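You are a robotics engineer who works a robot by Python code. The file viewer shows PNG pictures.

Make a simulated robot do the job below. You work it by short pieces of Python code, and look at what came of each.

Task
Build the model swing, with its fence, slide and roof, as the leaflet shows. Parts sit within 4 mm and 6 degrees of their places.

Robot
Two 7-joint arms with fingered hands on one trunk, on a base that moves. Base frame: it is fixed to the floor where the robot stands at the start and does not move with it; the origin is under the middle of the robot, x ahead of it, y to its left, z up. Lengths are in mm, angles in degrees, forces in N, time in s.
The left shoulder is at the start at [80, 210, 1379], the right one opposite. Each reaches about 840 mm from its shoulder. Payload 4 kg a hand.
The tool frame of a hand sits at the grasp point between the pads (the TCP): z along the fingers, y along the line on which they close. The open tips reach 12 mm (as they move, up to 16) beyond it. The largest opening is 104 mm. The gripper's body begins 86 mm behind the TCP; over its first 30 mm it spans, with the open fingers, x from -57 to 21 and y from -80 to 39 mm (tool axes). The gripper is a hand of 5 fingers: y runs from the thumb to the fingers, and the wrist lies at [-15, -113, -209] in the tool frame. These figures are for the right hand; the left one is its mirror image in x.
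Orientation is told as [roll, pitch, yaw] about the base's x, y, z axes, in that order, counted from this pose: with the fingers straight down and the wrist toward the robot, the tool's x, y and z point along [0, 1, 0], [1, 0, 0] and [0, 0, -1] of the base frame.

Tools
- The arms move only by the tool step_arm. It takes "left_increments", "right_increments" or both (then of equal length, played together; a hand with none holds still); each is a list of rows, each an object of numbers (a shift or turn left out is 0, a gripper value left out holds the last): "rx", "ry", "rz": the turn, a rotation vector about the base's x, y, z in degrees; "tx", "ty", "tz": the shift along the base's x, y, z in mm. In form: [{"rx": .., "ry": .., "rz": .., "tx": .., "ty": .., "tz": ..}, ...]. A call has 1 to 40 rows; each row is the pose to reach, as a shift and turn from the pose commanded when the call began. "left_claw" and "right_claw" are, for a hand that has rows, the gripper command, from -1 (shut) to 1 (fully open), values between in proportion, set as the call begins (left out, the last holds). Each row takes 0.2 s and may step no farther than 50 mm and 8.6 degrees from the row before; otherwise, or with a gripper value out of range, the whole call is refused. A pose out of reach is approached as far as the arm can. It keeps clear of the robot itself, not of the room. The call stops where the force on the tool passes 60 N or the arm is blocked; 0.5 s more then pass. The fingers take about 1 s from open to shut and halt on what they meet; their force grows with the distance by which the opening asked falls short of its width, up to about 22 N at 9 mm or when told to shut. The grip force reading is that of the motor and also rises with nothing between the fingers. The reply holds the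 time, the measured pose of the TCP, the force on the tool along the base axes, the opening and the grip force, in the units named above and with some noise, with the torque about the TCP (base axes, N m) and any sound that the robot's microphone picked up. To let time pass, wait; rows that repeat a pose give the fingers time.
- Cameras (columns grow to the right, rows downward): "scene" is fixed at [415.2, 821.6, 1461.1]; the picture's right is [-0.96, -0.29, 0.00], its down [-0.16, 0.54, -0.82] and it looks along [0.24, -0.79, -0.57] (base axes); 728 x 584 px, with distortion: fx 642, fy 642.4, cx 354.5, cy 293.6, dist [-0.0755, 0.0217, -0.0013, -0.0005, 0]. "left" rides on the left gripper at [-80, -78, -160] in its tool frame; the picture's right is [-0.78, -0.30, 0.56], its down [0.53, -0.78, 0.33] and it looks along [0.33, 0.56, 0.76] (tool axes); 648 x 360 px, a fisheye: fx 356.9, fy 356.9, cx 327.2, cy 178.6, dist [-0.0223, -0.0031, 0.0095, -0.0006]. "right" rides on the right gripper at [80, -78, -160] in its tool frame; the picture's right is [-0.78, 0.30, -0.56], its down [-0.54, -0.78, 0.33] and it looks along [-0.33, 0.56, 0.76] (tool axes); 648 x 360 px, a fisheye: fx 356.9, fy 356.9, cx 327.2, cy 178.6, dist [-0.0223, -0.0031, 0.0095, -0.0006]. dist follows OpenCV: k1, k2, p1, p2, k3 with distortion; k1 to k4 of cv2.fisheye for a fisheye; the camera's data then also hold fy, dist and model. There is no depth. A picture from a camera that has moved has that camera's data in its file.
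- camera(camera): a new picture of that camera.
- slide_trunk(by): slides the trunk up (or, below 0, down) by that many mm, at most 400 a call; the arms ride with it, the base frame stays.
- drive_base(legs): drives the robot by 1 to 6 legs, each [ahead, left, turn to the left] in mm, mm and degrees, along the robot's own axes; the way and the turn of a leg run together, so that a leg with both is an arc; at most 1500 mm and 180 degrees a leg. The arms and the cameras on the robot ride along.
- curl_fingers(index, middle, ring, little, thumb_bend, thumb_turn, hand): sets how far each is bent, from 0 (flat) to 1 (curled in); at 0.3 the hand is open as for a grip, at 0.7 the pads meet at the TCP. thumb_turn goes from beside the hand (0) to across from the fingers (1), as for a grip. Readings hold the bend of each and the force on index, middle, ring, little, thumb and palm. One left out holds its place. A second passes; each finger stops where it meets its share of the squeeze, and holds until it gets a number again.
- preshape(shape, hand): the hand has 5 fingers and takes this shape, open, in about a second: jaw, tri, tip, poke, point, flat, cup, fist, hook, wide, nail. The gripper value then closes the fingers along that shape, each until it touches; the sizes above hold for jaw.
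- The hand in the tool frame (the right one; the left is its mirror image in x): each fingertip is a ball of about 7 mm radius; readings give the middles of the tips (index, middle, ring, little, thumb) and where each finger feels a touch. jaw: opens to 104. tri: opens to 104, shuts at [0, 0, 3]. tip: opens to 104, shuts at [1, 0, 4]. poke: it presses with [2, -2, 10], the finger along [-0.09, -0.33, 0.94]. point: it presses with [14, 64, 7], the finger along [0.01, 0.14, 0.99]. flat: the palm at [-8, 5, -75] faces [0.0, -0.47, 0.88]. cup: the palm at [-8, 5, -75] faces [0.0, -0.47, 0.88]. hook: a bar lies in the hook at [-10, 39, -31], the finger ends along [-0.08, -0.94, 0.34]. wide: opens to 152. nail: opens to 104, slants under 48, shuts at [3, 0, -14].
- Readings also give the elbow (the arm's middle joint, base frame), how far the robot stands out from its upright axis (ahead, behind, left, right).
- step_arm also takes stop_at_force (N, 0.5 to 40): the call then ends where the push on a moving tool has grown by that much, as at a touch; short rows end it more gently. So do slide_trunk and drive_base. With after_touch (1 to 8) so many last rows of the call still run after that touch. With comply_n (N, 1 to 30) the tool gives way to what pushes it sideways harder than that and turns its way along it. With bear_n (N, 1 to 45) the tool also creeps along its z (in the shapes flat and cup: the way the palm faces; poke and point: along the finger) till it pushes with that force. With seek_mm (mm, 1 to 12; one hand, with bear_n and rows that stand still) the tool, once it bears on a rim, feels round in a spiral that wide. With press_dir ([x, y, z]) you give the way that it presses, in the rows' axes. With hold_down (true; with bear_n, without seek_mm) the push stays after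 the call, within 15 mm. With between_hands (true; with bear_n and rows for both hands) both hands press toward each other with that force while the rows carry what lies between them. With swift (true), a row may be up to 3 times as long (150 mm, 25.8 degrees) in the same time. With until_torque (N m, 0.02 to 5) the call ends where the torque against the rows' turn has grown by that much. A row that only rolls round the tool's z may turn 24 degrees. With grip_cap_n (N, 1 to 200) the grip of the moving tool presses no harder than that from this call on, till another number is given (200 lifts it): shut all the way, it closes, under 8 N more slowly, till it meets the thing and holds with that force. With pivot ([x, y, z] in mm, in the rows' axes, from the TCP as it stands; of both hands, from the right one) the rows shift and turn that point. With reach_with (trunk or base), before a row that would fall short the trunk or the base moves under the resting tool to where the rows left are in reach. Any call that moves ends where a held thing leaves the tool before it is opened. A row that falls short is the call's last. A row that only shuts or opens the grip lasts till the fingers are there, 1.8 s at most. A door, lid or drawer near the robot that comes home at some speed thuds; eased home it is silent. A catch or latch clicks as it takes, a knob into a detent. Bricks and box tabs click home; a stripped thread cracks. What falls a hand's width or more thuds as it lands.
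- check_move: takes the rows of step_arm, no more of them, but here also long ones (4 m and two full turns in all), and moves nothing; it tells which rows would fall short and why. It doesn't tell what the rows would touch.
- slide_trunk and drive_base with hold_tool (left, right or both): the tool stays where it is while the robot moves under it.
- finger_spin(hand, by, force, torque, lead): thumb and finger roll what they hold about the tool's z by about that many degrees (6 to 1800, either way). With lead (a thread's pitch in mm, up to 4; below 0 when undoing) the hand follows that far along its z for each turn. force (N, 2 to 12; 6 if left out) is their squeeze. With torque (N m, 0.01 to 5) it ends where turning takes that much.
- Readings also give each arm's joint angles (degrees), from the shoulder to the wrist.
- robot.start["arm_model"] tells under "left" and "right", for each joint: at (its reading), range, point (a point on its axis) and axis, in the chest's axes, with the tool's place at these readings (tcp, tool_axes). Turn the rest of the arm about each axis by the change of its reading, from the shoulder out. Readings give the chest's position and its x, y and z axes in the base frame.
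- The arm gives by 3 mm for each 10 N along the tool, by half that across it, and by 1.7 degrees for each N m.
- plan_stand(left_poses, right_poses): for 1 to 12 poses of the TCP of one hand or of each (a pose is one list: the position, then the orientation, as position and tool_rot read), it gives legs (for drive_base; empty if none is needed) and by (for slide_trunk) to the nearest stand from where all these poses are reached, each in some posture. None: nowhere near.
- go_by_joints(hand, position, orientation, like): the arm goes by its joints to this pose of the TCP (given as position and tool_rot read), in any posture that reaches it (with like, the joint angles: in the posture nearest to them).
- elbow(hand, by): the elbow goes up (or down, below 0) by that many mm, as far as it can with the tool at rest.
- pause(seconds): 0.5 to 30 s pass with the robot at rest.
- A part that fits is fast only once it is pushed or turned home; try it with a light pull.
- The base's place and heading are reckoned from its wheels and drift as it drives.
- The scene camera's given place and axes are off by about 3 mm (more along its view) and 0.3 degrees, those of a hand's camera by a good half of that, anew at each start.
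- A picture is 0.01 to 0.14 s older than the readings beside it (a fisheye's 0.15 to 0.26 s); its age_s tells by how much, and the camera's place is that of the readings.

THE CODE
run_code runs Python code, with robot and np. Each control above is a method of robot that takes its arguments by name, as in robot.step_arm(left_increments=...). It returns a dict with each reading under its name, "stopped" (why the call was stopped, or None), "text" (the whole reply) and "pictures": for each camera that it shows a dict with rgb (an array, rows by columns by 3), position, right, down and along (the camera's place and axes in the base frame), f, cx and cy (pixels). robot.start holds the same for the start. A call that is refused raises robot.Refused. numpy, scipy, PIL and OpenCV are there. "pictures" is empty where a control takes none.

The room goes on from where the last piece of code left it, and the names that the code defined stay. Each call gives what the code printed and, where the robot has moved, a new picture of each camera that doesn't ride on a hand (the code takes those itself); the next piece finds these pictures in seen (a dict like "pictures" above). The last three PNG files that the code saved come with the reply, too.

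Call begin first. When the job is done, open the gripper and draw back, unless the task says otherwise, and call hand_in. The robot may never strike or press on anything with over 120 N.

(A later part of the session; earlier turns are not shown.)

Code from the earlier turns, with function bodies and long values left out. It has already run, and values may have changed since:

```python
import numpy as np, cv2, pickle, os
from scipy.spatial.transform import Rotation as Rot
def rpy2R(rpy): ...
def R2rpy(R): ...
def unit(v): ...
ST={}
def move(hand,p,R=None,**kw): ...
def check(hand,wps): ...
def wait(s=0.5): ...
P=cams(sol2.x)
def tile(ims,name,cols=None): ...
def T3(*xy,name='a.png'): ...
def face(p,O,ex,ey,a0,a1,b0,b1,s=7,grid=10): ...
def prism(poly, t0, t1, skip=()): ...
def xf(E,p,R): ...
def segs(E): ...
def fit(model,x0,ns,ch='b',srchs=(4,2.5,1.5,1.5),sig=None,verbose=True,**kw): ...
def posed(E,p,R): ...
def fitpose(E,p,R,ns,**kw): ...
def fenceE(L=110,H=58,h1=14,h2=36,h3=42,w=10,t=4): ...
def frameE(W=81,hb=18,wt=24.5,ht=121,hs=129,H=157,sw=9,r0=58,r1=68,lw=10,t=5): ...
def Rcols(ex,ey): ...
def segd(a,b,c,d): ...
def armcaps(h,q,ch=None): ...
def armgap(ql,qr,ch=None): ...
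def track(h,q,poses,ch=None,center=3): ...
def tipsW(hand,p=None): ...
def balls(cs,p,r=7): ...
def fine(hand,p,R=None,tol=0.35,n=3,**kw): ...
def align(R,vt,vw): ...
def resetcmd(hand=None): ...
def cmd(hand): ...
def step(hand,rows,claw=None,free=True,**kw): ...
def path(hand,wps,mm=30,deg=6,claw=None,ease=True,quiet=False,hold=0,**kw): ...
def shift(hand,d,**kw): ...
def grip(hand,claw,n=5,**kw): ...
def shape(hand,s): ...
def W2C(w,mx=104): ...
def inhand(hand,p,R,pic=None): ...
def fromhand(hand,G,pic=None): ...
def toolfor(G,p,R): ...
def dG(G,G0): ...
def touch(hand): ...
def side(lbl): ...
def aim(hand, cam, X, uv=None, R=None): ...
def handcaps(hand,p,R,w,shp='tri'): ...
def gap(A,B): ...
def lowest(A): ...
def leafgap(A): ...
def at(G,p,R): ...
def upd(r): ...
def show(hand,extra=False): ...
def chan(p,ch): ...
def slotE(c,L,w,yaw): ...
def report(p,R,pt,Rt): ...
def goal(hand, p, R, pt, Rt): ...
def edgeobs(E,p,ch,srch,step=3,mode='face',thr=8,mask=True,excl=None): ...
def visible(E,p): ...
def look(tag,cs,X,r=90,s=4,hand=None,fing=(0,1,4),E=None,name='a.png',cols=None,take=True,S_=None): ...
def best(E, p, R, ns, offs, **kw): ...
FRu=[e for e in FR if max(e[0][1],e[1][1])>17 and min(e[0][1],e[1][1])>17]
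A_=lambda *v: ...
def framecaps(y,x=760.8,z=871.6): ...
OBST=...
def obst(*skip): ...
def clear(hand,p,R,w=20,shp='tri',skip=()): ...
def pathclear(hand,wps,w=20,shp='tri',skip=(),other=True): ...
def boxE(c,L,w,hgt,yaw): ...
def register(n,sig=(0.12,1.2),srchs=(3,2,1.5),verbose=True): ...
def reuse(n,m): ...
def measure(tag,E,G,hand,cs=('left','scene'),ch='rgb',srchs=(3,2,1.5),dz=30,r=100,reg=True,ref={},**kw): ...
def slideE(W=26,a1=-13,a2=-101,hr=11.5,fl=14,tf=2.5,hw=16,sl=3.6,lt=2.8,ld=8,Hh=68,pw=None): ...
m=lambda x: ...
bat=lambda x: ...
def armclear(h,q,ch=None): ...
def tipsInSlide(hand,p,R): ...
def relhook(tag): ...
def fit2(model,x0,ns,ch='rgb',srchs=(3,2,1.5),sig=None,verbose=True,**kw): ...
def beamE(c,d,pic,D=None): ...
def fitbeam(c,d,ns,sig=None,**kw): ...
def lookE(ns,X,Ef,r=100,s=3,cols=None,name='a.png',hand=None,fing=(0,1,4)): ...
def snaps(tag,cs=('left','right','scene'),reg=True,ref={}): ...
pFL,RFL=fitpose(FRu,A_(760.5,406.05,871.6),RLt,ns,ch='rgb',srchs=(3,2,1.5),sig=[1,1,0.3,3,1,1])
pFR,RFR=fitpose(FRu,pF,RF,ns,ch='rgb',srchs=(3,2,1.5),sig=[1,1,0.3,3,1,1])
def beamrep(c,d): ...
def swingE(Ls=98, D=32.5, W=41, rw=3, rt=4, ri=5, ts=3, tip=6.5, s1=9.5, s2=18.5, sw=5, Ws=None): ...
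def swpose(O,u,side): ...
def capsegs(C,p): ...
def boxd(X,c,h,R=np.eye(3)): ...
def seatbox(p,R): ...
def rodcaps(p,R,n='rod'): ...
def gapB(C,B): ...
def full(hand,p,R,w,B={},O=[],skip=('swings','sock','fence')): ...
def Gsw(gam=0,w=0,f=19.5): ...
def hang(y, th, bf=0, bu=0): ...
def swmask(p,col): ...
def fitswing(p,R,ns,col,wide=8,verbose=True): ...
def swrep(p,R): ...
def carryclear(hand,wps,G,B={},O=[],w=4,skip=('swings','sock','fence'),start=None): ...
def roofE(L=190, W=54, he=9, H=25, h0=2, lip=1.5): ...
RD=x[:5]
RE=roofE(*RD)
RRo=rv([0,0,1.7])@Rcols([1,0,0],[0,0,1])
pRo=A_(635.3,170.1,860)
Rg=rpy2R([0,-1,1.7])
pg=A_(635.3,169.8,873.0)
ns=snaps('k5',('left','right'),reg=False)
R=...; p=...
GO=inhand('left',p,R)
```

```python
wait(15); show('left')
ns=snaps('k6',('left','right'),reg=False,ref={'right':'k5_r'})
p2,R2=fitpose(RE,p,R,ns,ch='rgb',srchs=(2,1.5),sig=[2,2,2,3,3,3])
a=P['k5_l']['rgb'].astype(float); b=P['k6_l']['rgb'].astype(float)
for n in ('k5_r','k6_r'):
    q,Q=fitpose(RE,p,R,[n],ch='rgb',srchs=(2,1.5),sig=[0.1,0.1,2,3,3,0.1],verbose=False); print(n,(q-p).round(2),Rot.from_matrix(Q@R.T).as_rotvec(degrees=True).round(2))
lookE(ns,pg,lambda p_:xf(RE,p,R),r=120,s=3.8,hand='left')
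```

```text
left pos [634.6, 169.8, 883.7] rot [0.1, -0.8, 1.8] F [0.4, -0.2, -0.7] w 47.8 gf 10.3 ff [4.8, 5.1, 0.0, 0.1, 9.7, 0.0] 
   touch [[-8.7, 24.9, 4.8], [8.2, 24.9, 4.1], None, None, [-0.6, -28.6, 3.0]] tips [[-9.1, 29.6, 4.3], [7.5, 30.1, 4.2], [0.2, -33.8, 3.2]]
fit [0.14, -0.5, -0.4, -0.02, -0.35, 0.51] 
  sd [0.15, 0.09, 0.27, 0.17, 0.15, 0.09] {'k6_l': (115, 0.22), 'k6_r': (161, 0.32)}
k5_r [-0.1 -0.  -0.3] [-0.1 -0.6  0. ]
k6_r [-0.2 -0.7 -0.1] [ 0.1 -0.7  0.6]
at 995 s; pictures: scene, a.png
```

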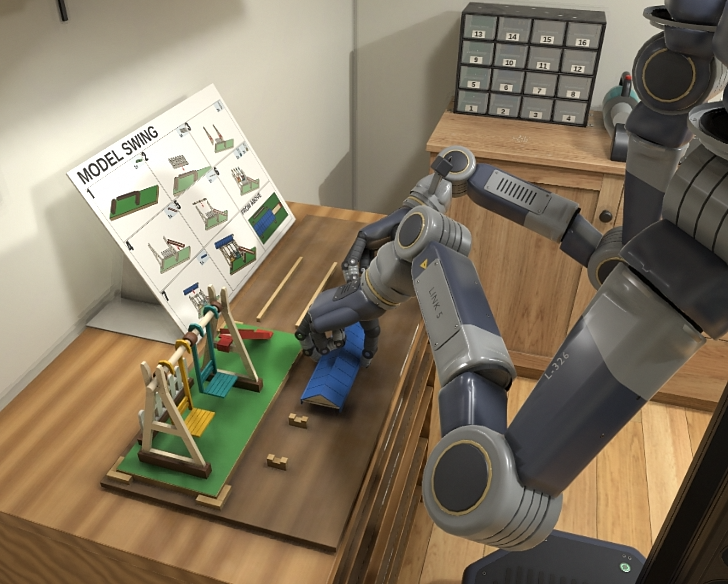

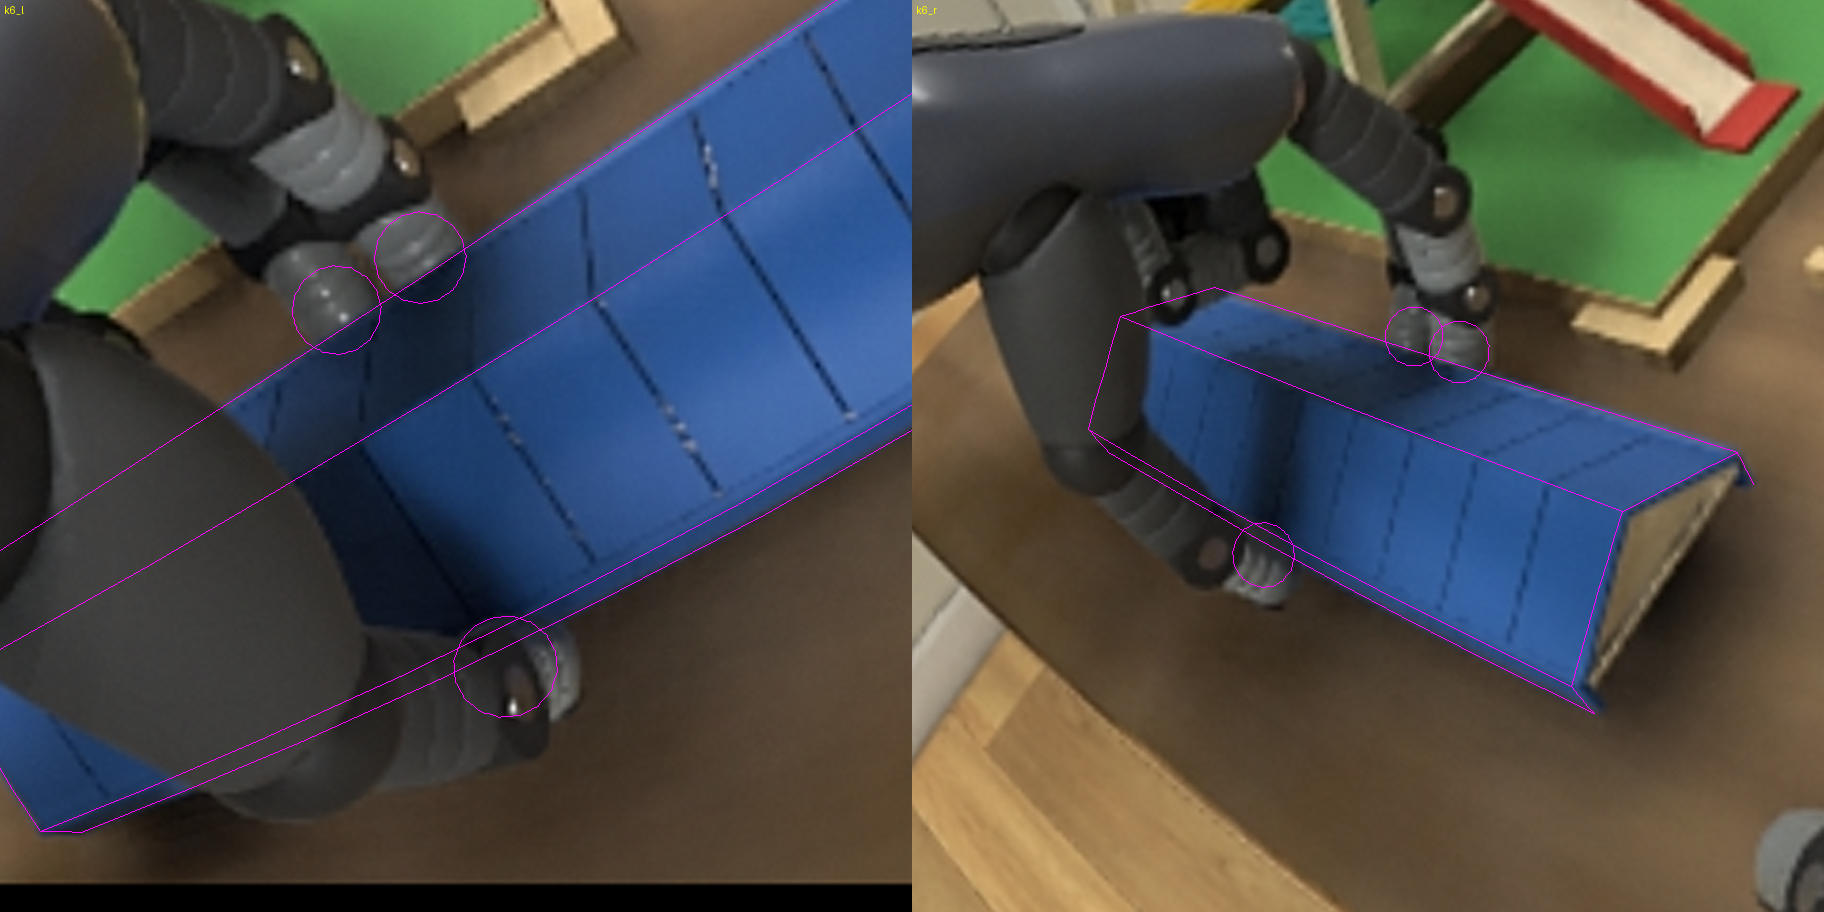

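```python
GO=inhand('left',p2,R2); OBST['roof']=[]
tl=(A_(640,250,1060),rpy2R([-22,-1,1.7])); pp,RR=tl[0]+tl[1]@GO[0],tl[1]@GO[1]
wl=[(A_(635,185,940),cmd('left')[1]),tl]
q,mg,er=track('left',ST['left_joint angles'],wl); print(q.round(),mg,er); check('left',wl); pathclear('left',wl,50)
for cam in [(560,-30,1010),(520,0,1000),(480,60,980)]:
  for base in ([80,-20,0],[90,-30,0],[90,0,20]):
    vr=aim('right',np.array(cam,float),pp+[0,-20,0],(170,130),rpy2R(base)); qr,mg,er=track('right',ST['right_joint angles'],[vr])
    print(cam,vr[0].round(),np.round(R2rpy(vr[1])),qr.round(),round(mg),round(er,1),full('right',*vr,40)[0],armclear('right',qr)[1],round(armgap(q,qr)))
```

```text
[ 51.  51. -61. 119.  47. -89.  51.] 21.526309260344334 3.06440862414772e-13
every row is in reach
left fingertips at the last pose, as now bent (base frame): [[671.0, 241.0, 1059.0], [671.0, 257.0, 1053.0], [634.0, 298.0, 1111.0], [633.0, 311.0, 1111.0], [607.0, 248.0, 1056.0]]
least gap (np.float64(54.2), 'md2', 'prong255', [638.0, 218.0, 1000.0]) lowest (np.float64(890.6), 'th0')
(560, -30, 1010) [644. 132. 941.] [ 80. -22.  10.] [ 16.   8. -18.  74. 104. -63. -36.] 41 0.0 (13.7, 'wrist', 'board') (np.float64(10.5), 'arm1') 298
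(560, -30, 1010) [651. 129. 944.] [ 78. -26.  11.] [ 16.   9. -18.  73. 105. -63. -41.] 41 0.0 (16.6, 'wrist', 'board') (np.float64(13.4), 'arm1') 298
(560, -30, 1010) [604. 145. 936.] [92.  0. 12.] [ 18.   1. -20.  80.  97. -63. -10.] 38 0.0 (9.9, 'wrist', 'board') (np.float64(6.3), 'arm1') 298
(520, 0, 1000) [632. 148. 938.] [ 83. -22.  -1.] [ 18.  -2. -23.  80. 110. -50. -44.] 44 0.0 (6.7, 'wrist', 'board') (np.float64(0.3), 'arm2') 285
(520, 0, 1000) [637. 144. 940.] [ 82. -25.  -1.] [ 18.  -1. -23.  80. 111. -50. -47.] 44 0.0 (7.7, 'wrist', 'board') (np.float64(0.8), 'arm1') 285
(520, 0, 1000) [594. 168. 934.] [95.  0.  1.] [ 19.  -8. -26.  85. 103. -49. -18.] 42 0.0 (2.6, 'wrist', 'board') (np.float64(-1.5), 'arm2') 285
(480, 60, 980) [628. 179. 936.] [ 91. -21. -19.] [ 31. -10. -46.  79. 140. -36. -75.] 24 0.0 (-2.0, 'wrist', 'board') (np.float64(-9.0), 'arm2') 270
(480, 60, 980) [630. 176. 936.] [ 90. -23. -19.] [ 30. -10. -45.  79. 140. -36. -77.] 24 0.0 (-0.9, 'wrist', 'board') (np.float64(-8.1), 'arm2') 270
(480, 60, 980) [596. 210. 935.] [102.   1. -14.] [ 33. -16. -49.  81. 133. -34. -49.] 31 0.0 (-1.7, 'palm', 'board') (np.float64(-12.4), 'arm2') 270
at 995 s; pictures: scene
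```

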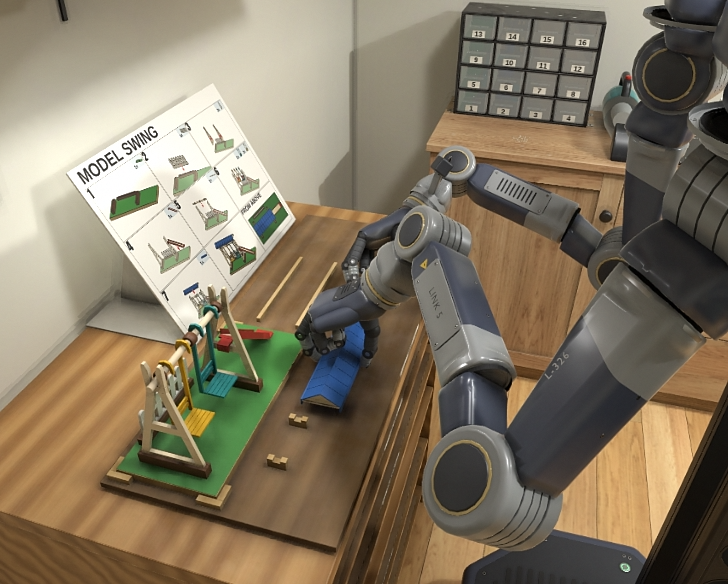

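```python
vr=aim('right',np.array((560,-20,1020.)),pp+[0,-20,0],(190,70),rpy2R([70,-35,5])); qr,mg,er=track('right',ST['right_joint angles'],[vr])
print(vr[0].round(),np.round(R2rpy(vr[1])),qr.round(),round(mg),round(er,1),full('right',*vr,40),armclear('right',qr)[1],round(armgap(q,qr)))
path('left',wl,mm=12,deg=2.5); show('left',True)
wr=[(A_(630,50,940),cmd('right')[1]),vr]; pathclear('right',wr,40); r=check('right',wr)
if armclear('right',qr)[1][0]>25 and r['text'].startswith('every row'):
    path('right',wr,mm=20); show('right',True)
    ns=snaps('k7',('left','right','scene'),reg=False,ref={'scene':'k1_s'})
    p,R=fitpose(RE,*fromhand('left',GO),ns,ch='rgb',srchs=(3,2,1.5),sig=[2,2,2,2,2,2]); dG(inhand('left',p,R),GO)
    lookE(['k7_r'],p+[0,-20,0],lambda p_:xf(RE,p,R),r=120,s=6)
```

```text
[654. 128. 934.] [ 60. -32.  23.] [ 17.  13. -19.  75.  94. -66. -45.] 40 0.0 ((48.0, 'wrist', 'board'), (79.1, 'md1', 'slide')) (np.float64(44.2), 'arm1') 284
left pos [640.7, 250.2, 1059.0] rot [-22.0, -1.3, 1.5] F [0.0, -0.1, -1.1] w 47.8 gf 10.0 ff [4.7, 4.9, 0.0, 0.0, 9.6, 0.0] 
   touch [[-8.9, 24.6, 3.2], [7.7, 25.1, 4.3], None, None, [0.0, -29.1, 2.4]] tips [[-9.1, 29.6, 4.3], [7.5, 30.1, 4.2], [0.2, -33.8, 3.2]]
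   err [ 0.7  0.2 -1. ] 0.4 deg
left pos [640.7, 250.2, 1059.0] rot [-22.0, -1.3, 1.5] F [0.0, -0.1, -1.1] w 47.8 gf 10.0 ff [4.7, 4.9, 0.0, 0.0, 9.6, 0.0] 
   touch [[-8.9, 24.6, 3.2], [7.7, 25.1, 4.3], None, None, [0.0, -29.1, 2.4]] tips [[-9.1, 29.6, 4.3], [7.5, 30.1, 4.2], [0.2, -33.8, 3.2]]
   q [49.4, 49.3, -58.8, 119.2, 44.9, -90.0, 49.2] elbow [380.3, 509.6, 1039.9] chest [172.3, 119.9, 1242.7]
least gap (np.float64(79.1), 'md1', 'slide', [654.0, 128.0, 934.0]) lowest (np.float64(897.0), 'md0')
every row is in reach
right fingertips at the last pose, as now bent (base frame): [[669.0, 144.0, 954.0], [681.0, 139.0, 941.0], [669.0, 69.0, 936.0], [676.0, 60.0, 930.0], [630.0, 122.0, 918.0]]
right pos [653.6, 127.2, 933.8] rot [60.5, -31.6, 23.4] F [-0.8, 0.1, 0.1] w 40.5 gf 0.0 ff [0.0, 0.0, 0.0, 0.0, 0.0, 0.0] 
   err [-0.1 -0.9 -0.3] 0.4 deg
right pos [653.6, 127.2, 933.8] rot [60.5, -31.6, 23.4] F [-0.8, 0.1, 0.1] w 40.5 gf 0.0 ff [0.0, 0.0, 0.0, 0.0, 0.0, 0.0] 
   q [15.9, 12.3, -16.7, 75.6, 93.5, -66.8, -44.7] elbow [292.8, -106.7, 944.5] chest [172.6, 120.1, 1242.7]
fit [-0.57, 1.46, -0.06, 1.25, -1.55, 0.51] 
  sd [0.03, 0.06, 0.05, 0.05, 0.11, 0.05] {'k7_l': (113, 0.41), 'k7_r': (167, 0.21), 'k7_s': (175, 0.39)}
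in-hand change: shift [ 1.4 -0.5 -0.5] turn (tool axes) [-1.6  1.2  0.1]
at 1005 s; pictures: scene, a.png
```

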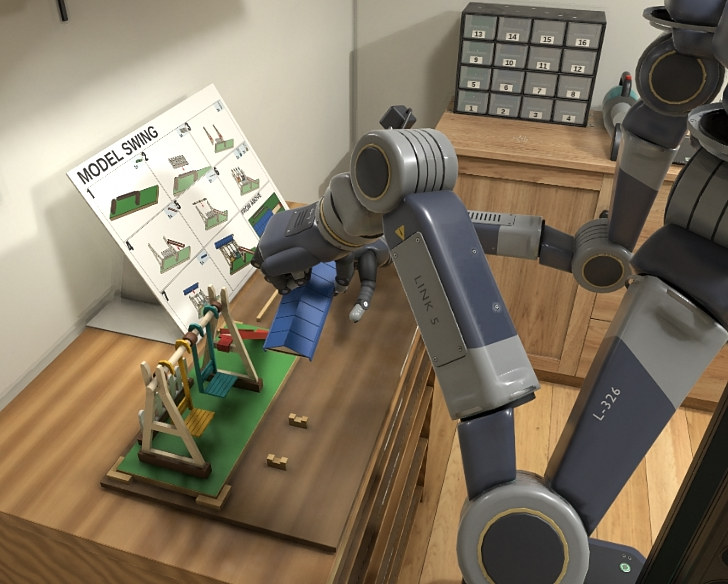

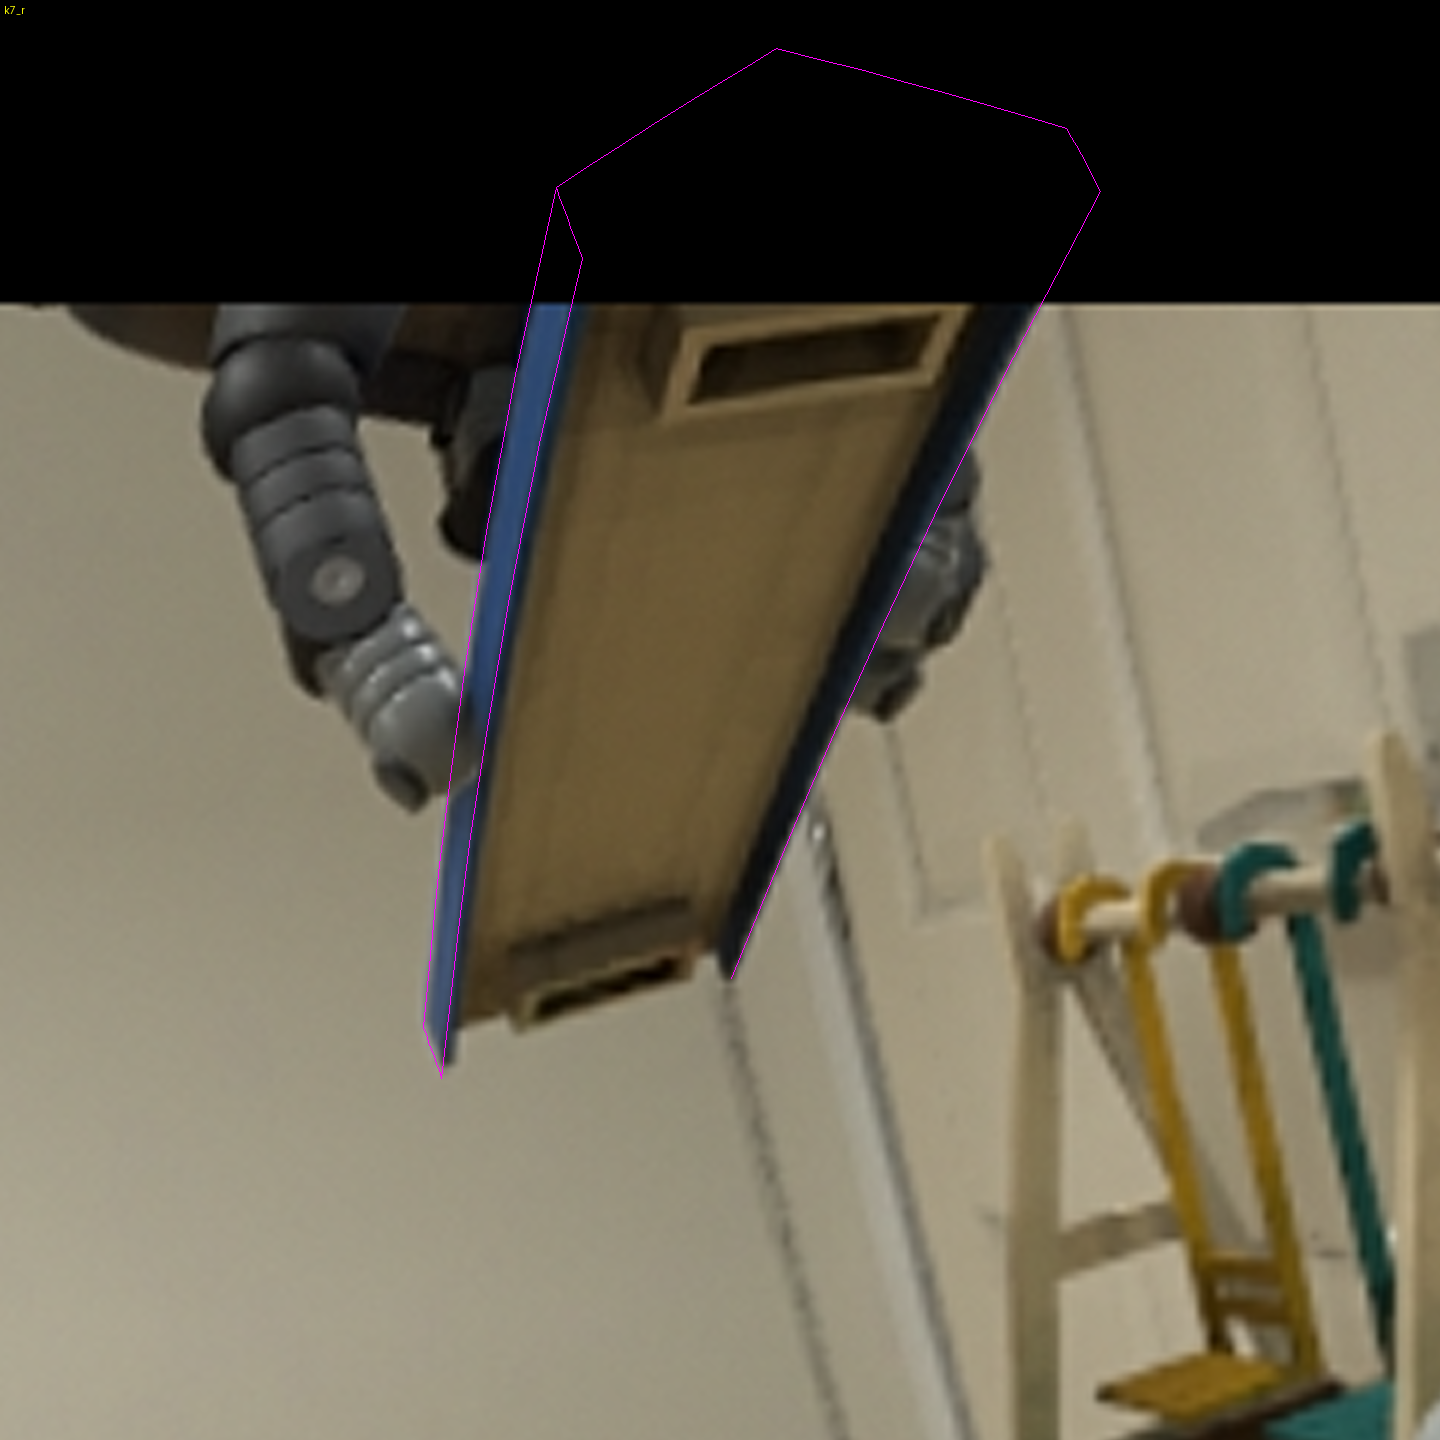

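```python
GO=inhand('left',p,R)
shift('left',[0,5,-28],mm=8)
ns=snaps('k8',('left','right','scene'),reg=False,ref={'scene':'k1_s'})
p,R=fitpose(RE,*fromhand('left',GO),ns,ch='rgb',srchs=(3,2,1.5),sig=[2,2,2,2,2,2])
pr_,Rr_=fitpose(RE,p,R,['k8_r'],ch='rgb',srchs=(3,2,1.5),sig=[1,1,1,1,1,1])
tile([face(P['k8_r'],pr_,Rr_[:,0],Rr_[:,2],-30,30,55,100,s=14,grid=5),face(P['k8_r'],pr_,Rr_[:,0],Rr_[:,2],-30,30,-100,-55,s=14,grid=5)],'a.png',2)
lookE(['k8_r'],p+[0,-30,0],lambda p_:xf(RE,pr_,Rr_),r=110,s=6,name='b.png')
```

```text
left pos [640.5, 254.4, 1031.1] rot [-22.0, -1.3, 1.5] F [1.0, 0.9, -0.2] w 47.8 gf 9.3 ff [4.8, 5.0, 0.1, 0.0, 9.7, 0.0] 
   touch [[-9.1, 25.5, 4.2], [6.9, 25.4, 4.0], None, None, [-0.2, -29.1, 3.1]] tips [[-9.1, 29.6, 4.3], [7.5, 30.1, 4.2], [0.2, -33.8, 3.2]]
   err [ 0.2 -0.7 -0.5] 0.2 deg
fit [-0.3, 0.07, 0.31, -0.19, 0.31, -0.02] 
  sd [0.03, 0.05, 0.04, 0.04, 0.1, 0.04] {'k8_l': (109, 0.36), 'k8_r': (197, 0.22), 'k8_s': (168, 0.35)}
fit [1.23, 4.53, 0.41, -0.16, 1.13, -0.39] 
  sd [0.15, 0.47, 0.13, 0.1, 0.21, 0.08] {'k8_r': (204, 0.12)}
at 1007 s; pictures: scene, a.png, b.png
```

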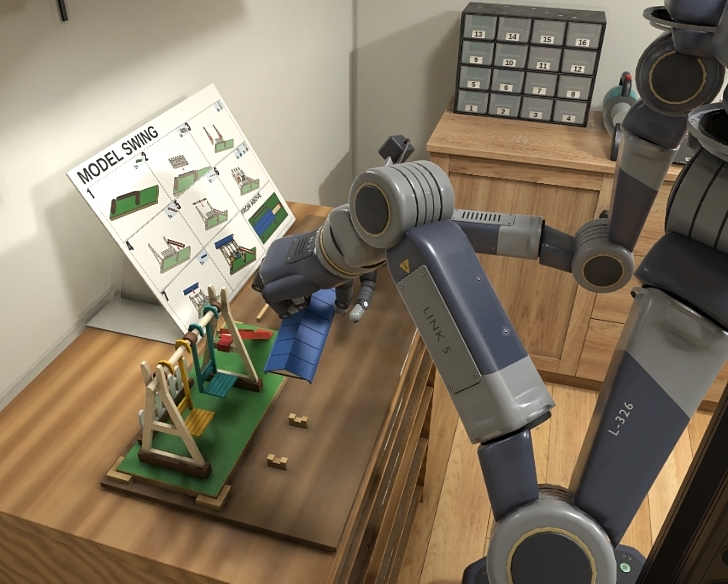

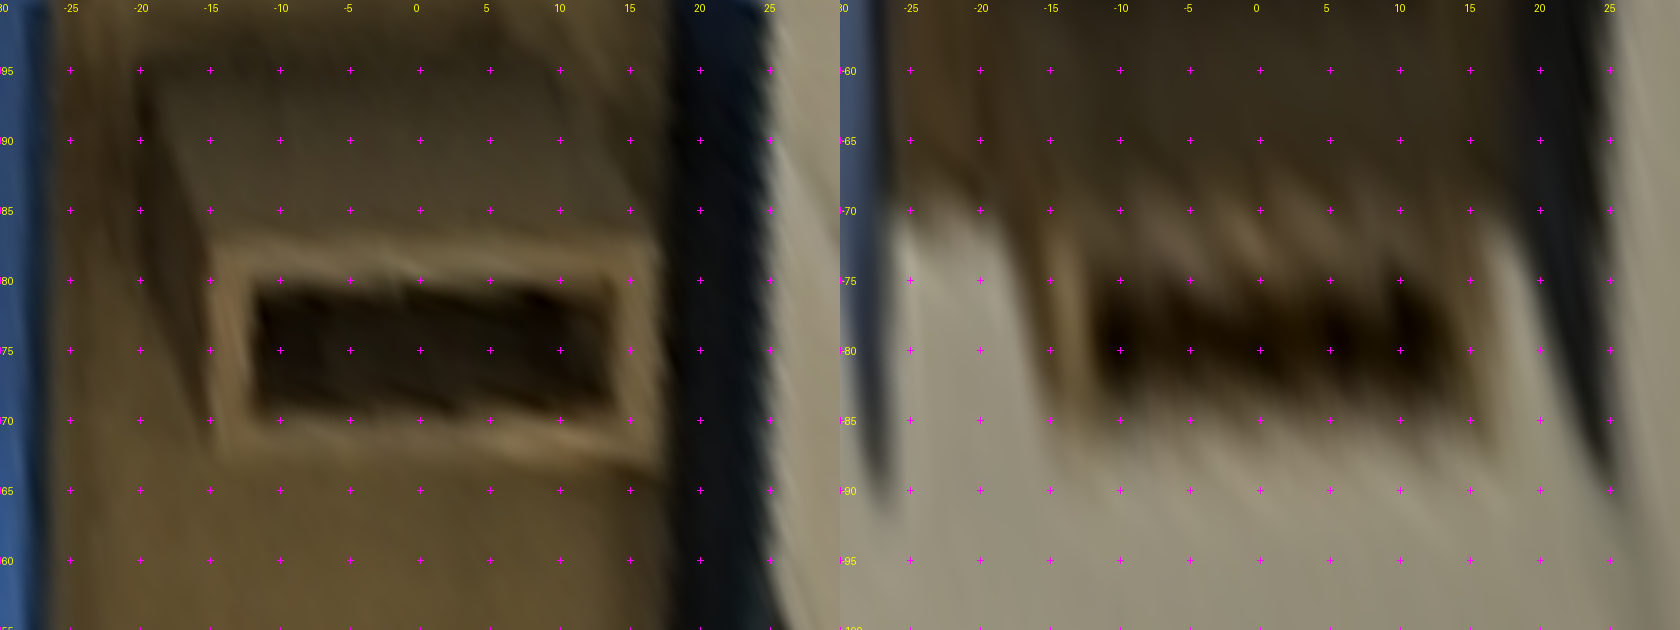

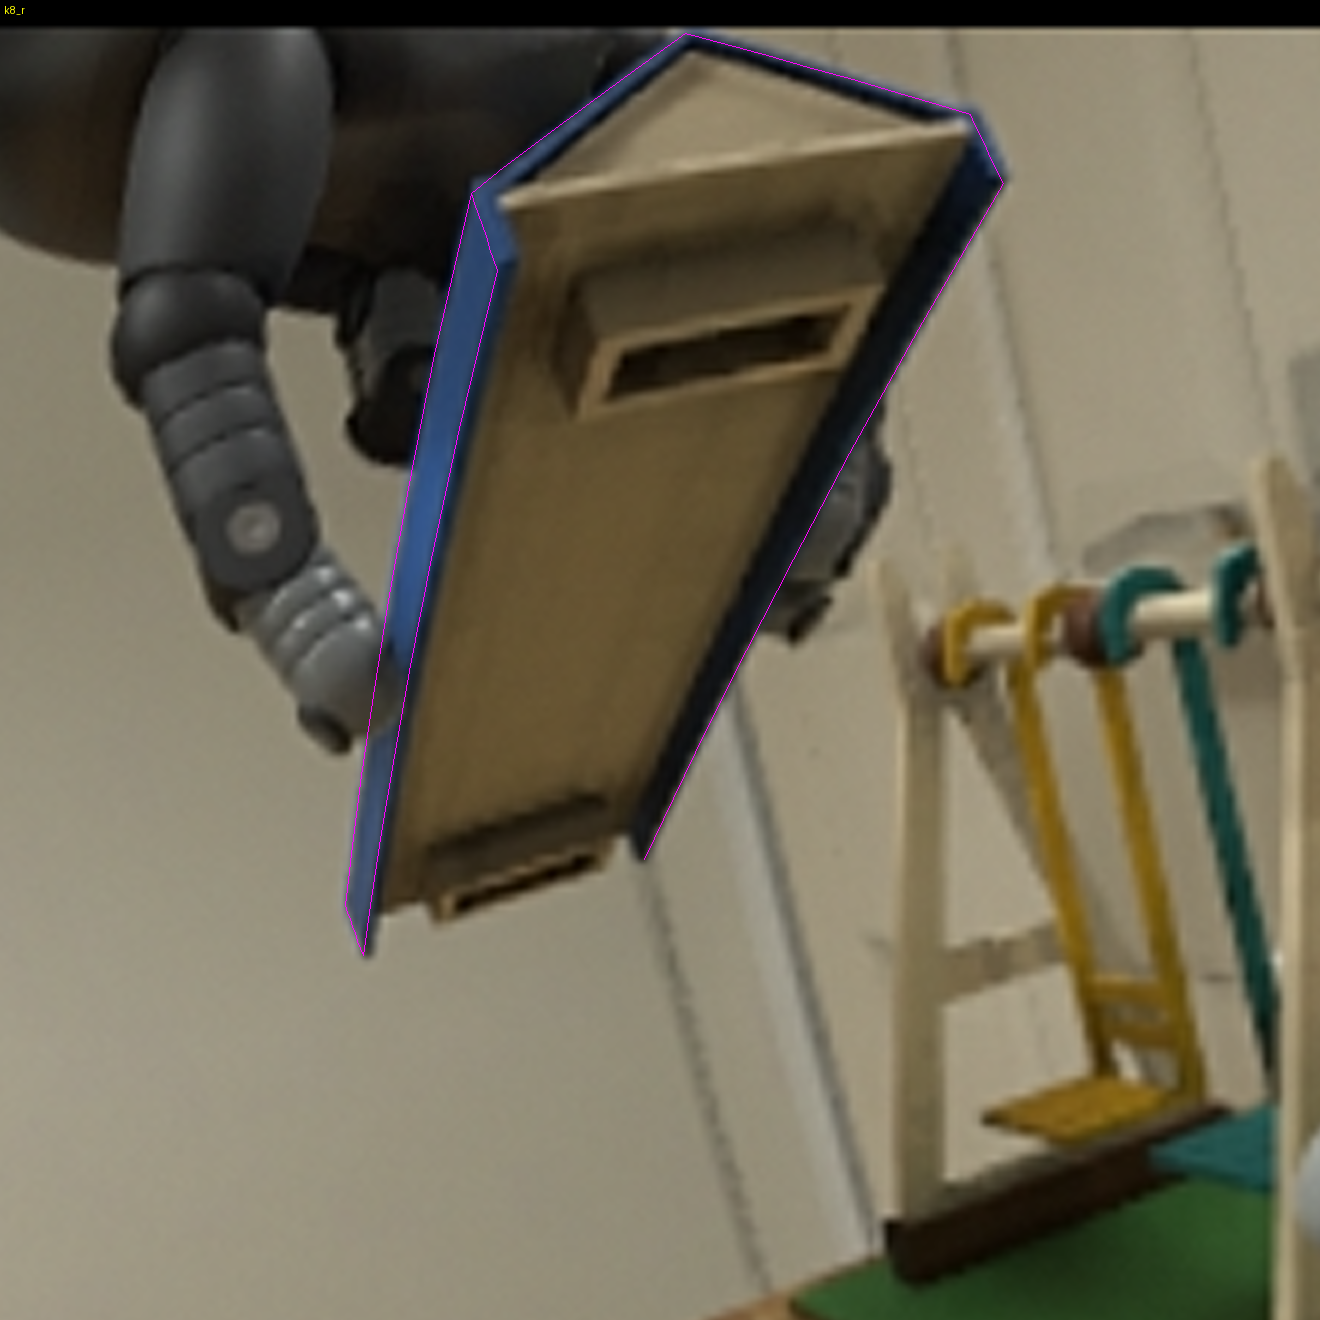

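```python
src='''
def pocketE(c1=75,c2=-75,b0=0,wi=26,ti=9,wall=3,ceil=8):
    E=[]; D=np.array([0,-1.,0])
    for c in(c1,c2):
        for w,t,sg in((wi/2,ti/2,-1),(wi/2+wall,ti/2+wall,1)):
            for s_ in(-1,1):
                E.append((A_(-w,b0,c+s_*t),A_(w,b0,c+s_*t),D,A_(0,0,s_*sg))); E.append((A_(s_*w,b0,c-t),A_(s_*w,b0,c+t),D,A_(s_*sg,0,0)))
                if sg>0:
                    for q in(-1,1): E.append((A_(s_*w,b0,c+q*t),A_(s_*w,2.0+b0,c+q*t),A_(s_,0,0),A_(0,0,q)))
    return E
'''
open('lib26.py','w').write(src); exec(src)
x=fit(lambda x:posed(roofE(*x[11:])+pocketE(x[0],-x[0],*x[1:5]),pr_,Rr_)(x[5:11]),[75,-1,26,9,3]+[0]*6+RD.tolist(),['k8_r'],ch='rgb',srchs=(2.5,1.5,1.5),sig=[2,2,2,2,1]+[1,1,1,1,1,1]+[0.2,0.2,0.4,0.4,1])
PK=x[:5]
lookE(['k8_r'],p+[0,-30,0],lambda p_:posed(roofE(*x[11:])+pocketE(x[0],-x[0],*x[1:5]),pr_,Rr_)(x[5:11]),r=110,s=5,name='b.png')
ns=['k8_r','k8_s','j8_r']
pFL,RFL=fitpose(FRu,pFL,RFL,['k1_s','j8_r','j8_s'],ch='rgb',srchs=(2,1.5),sig=[1,1,0.3,3,1,1]); pFR,RFR=fitpose(FRu,pFR,RFR,['k1_s','j8_r','j8_s'],ch='rgb',srchs=(2,1.5),sig=[1,1,0.3,3,1,1])
tL,tR=pFL+RFL@[0,156,0],pFR+RFR@[0,156,0]; print('tips',tL,tR)
```

```text
fit [77.15, -1.17, 25.88, 9.36, 3.01, 0.08, 0.15, 0.13, 0.15, -0.17, -0.01, 190.54, 54.3, 11.59, 28.1, 2.11] 
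  sd [0.27, 0.42, 0.24, 0.21, 0.12, 0.24, 0.71, 0.39, 0.1, 0.2, 0.09, 0.21, 0.21, 0.41, 0.63, 0.41] {'k8_r': (309, 0.14)}
fit [0.15, -0.09, 0.22, 0.05, -0.09, 0.03] 
  sd [0.06, 0.06, 0.05, 0.04, 0.03, 0.07] {'k1_s': (296, 0.1), 'j8_r': (247, 0.2), 'j8_s': (296, 0.11)}
fit [-0.15, 0.1, 0.07, 0.12, -0.04, 0.13] 
  sd [0.06, 0.05, 0.06, 0.03, 0.04, 0.09] {'k1_s': (305, 0.17), 'j8_r': (229, 0.24), 'j8_s': (303, 0.17)}
tips [ 759.8  405.6 1028.4] [ 760.9  255.4 1027.8]
at 1007 s; pictures: b.png
```

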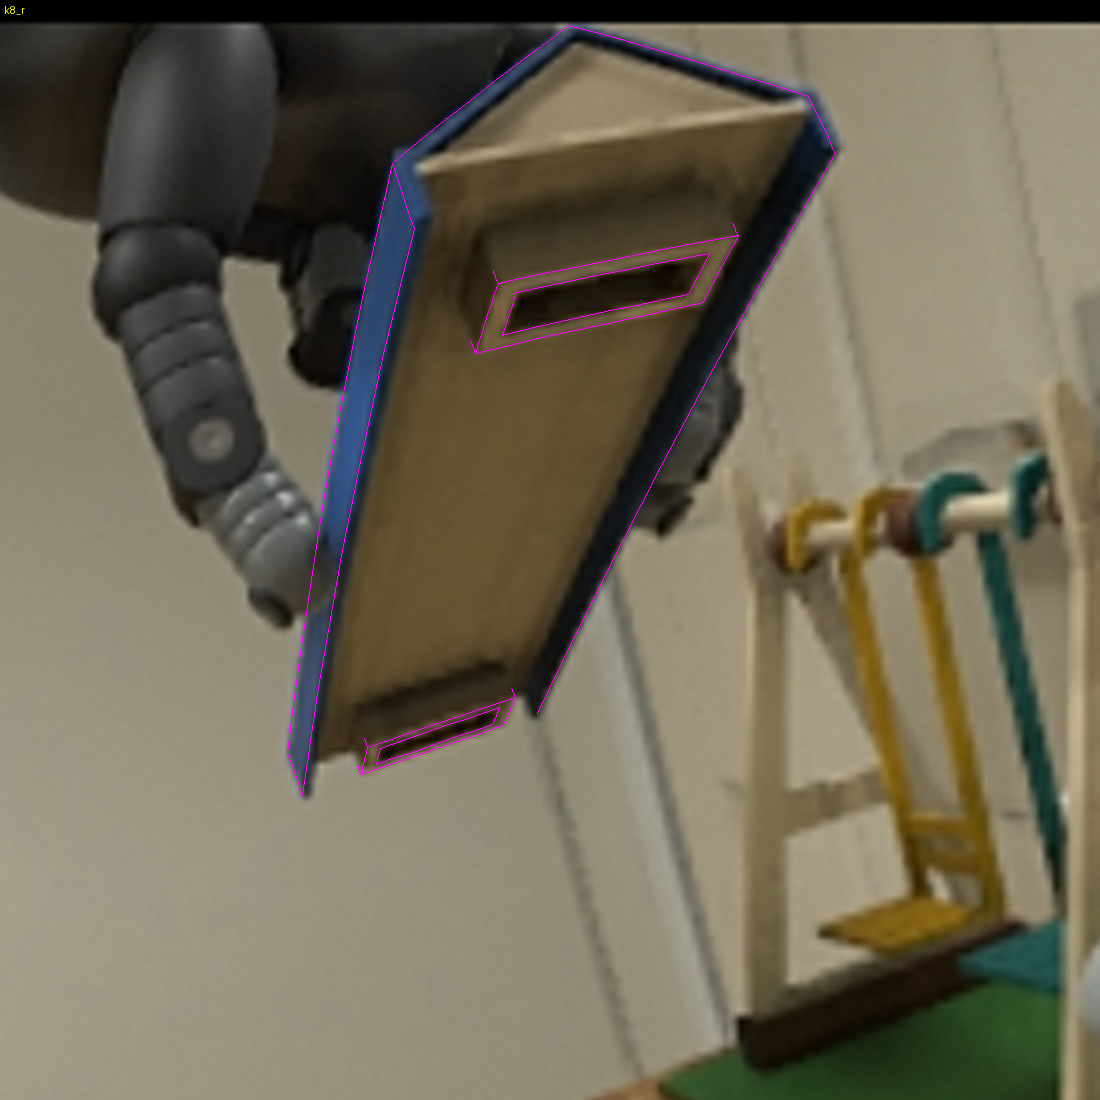

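```python
GO=inhand('left',p,R)
pRt=(tL+tR)/2; pRt[2]=1028-8.0; dR=unit((tL-tR)*[1,1,0]); RRt=Rcols(np.cross(dR,[0,0,1]),[0,0,1]); print(pRt,RRt.round(3).tolist())
t1=toolfor(GO,pRt+[0,0,27],RRt); t2=toolfor(GO,pRt,RRt); print(t1[0],R2rpy(t1[1]))
wl=[(A_(650,290,1060),t1[1]),(A_(700,325,1066),t1[1]),(t1[0]+[0,0,3],t1[1]),t1]
q,mg,er=track('left',ST['left_joint angles'],wl+[t2]); print(q.round(),mg,er); r=check('left',wl+[t2]); pathclear('left',wl+[t2],50)
vr=aim('right',np.array((595,60,1008.)),(760,310,1020),(170,90),rpy2R([60,-35,15])); qr,mg,er=track('right',ST['right_joint angles'],[vr])
print(vr[0].round(),np.round(R2rpy(vr[1])),qr.round(),round(mg),round(er,1),full('right',*vr,40),armclear('right',qr),round(armgap(q,qr)),leafgap(handcaps('right',*vr,40)))
```

```text
[ 760.3  330.5 1020. ] [[1.0, 0.0, 0.007], [0.007, 0.0, -1.0], [-0.0, 1.0, 0.0]]
[ 763.5  328.9 1059.9] [0.5 0.7 1.2]
[ 42.  71. -69.  88.  46. -81.  38.] 14.365028391694679 2.2914314707516465e-13
every row is in reach
left fingertips at the last pose, as now bent (base frame): [[794.0, 322.0, 1029.0], [793.0, 339.0, 1029.0], [760.0, 355.0, 1099.0], [758.0, 367.0, 1105.0], [729.0, 329.0, 1031.0]]
least gap (np.float64(23.9), 'th0', 'trodhook', [763.0, 329.0, 1033.0]) lowest (np.float64(1021.1), 'ix0')
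[734. 165. 920.] [ 57. -32.   5.] [  4.  15. -18.  71.  97. -35. -49.] 64 0.0 ((24.1, 'th0', 'plate'), (18.0, 'md0', 'slide')) ((np.float64(107.0), 'arm2', 'slide'), (np.float64(36.7), 'arm1')) 229 (np.float64(103.4), 'lt2')
at 1007 s; pictures: scene
```

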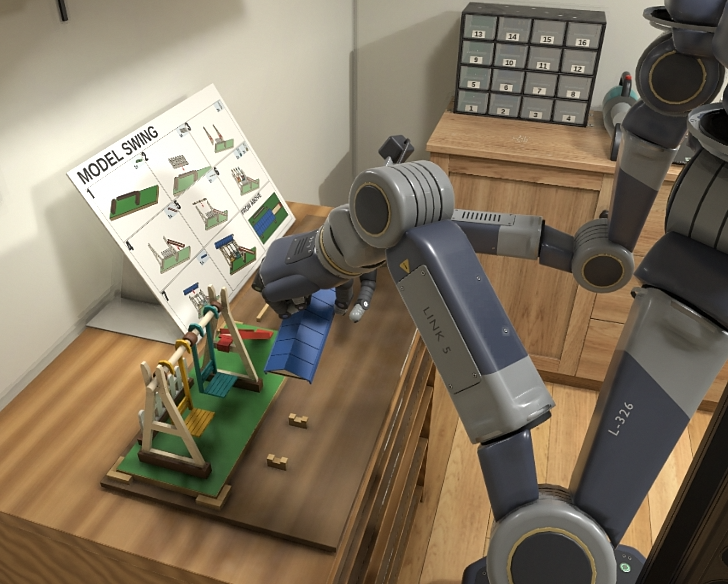

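```python
path('left',wl,mm=12,deg=2.5); show('left',True)
vr=(vr[0]+[-25,-25,0],vr[1]); pathclear('right',[vr],40); print(full('right',*vr,40))
move('right',*vr,mm=12,deg=4); show('right',True)
REP=RE+pocketE(76,-76,-0.8,25.8,9.2,3)
ns=snaps('k9')
p,R=fitpose(RE,*fromhand('left',GO),ns,ch='rgb',srchs=(4,2.5,1.5),sig=[2,2,2,2,2,2]); report(p,R,pRt,RRt)
EF=xf(FRu,pFL,RFL)+xf(FRu,pFR,RFR)
lookE(ns,A_(760,320,1035),lambda p_:xf(REP,p,R)+EF,r=125,s=3.4,cols=2)
```

```text
left pos [762.1, 330.6, 1061.1] rot [0.2, 0.6, 1.4] F [-1.0, -0.2, -1.1] w 47.8 gf 10.0 ff [4.6, 4.9, 0.0, 0.0, 9.6, 0.1] 
   touch [[-9.1, 24.7, 4.5], [8.6, 25.2, 4.2], None, None, [-0.4, -28.9, 2.6]] tips [[-9.1, 29.6, 4.3], [7.5, 30.1, 4.2], [0.2, -33.8, 3.2]]
   err [-1.4  1.7  1.2] 0.3 deg
left pos [762.1, 330.6, 1061.1] rot [0.2, 0.6, 1.4] F [-1.0, -0.2, -1.1] w 47.8 gf 10.0 ff [4.6, 4.9, 0.0, 0.0, 9.6, 0.1] 
   touch [[-9.1, 24.7, 4.5], [8.6, 25.2, 4.2], None, None, [-0.4, -28.9, 2.6]] tips [[-9.1, 29.6, 4.3], [7.5, 30.1, 4.2], [0.2, -33.8, 3.2]]
   q [38.5, 68.1, -58.9, 88.9, 42.2, -88.4, 33.6] elbow [453.5, 514.2, 1123.7] chest [172.2, 119.7, 1244.2]
least gap (np.float64(34.6), 'md0', 'slide', [709.0, 140.0, 920.0]) lowest (np.float64(895.7), 'th0')
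((25.5, 'th0', 'plate'), (34.6, 'md0', 'slide'))
right pos [706.9, 141.7, 919.5] rot [57.5, -32.2, 5.0] F [-0.2, -0.5, 0.5] w 40.5 gf 0.0 ff [0.0, 0.0, 0.0, 0.1, 0.0, 0.0] 
   err [-2.4  2.1 -0.6] 0.2 deg
right pos [706.9, 141.7, 919.5] rot [57.5, -32.2, 5.0] F [-0.2, -0.5, 0.5] w 40.5 gf 0.0 ff [0.0, 0.0, 0.0, 0.1, 0.0, 0.0] 
   q [9.1, 8.5, -17.4, 77.9, 93.8, -39.3, -48.0] elbow [276.1, -98.8, 945.6] chest [172.2, 119.8, 1244.2]
k9_l registered: n 140 med 0.19 model seen shifted by [-1.  -0.5 -0.4]
k9_r registered: n 207 med 0.24 model seen shifted by [ 0.7 -1.1  0.2]
k9_s registered: n 267 med 0.21 model seen shifted by [ 0.1  0.1 -0.1]
fit [2.5, -0.77, -1.23, -0.47, 1.03, 0.05] 
  sd [0.04, 0.05, 0.05, 0.04, 0.08, 0.03] {'k9_l': (139, 0.21), 'k9_r': (89, 0.22), 'k9_s': (234, 0.21)}
part minus target: shift [1.17, 0.77, 26.9] turn [-0.71, 0.92, 0.23]
at 1017 s; pictures: scene, a.png
```

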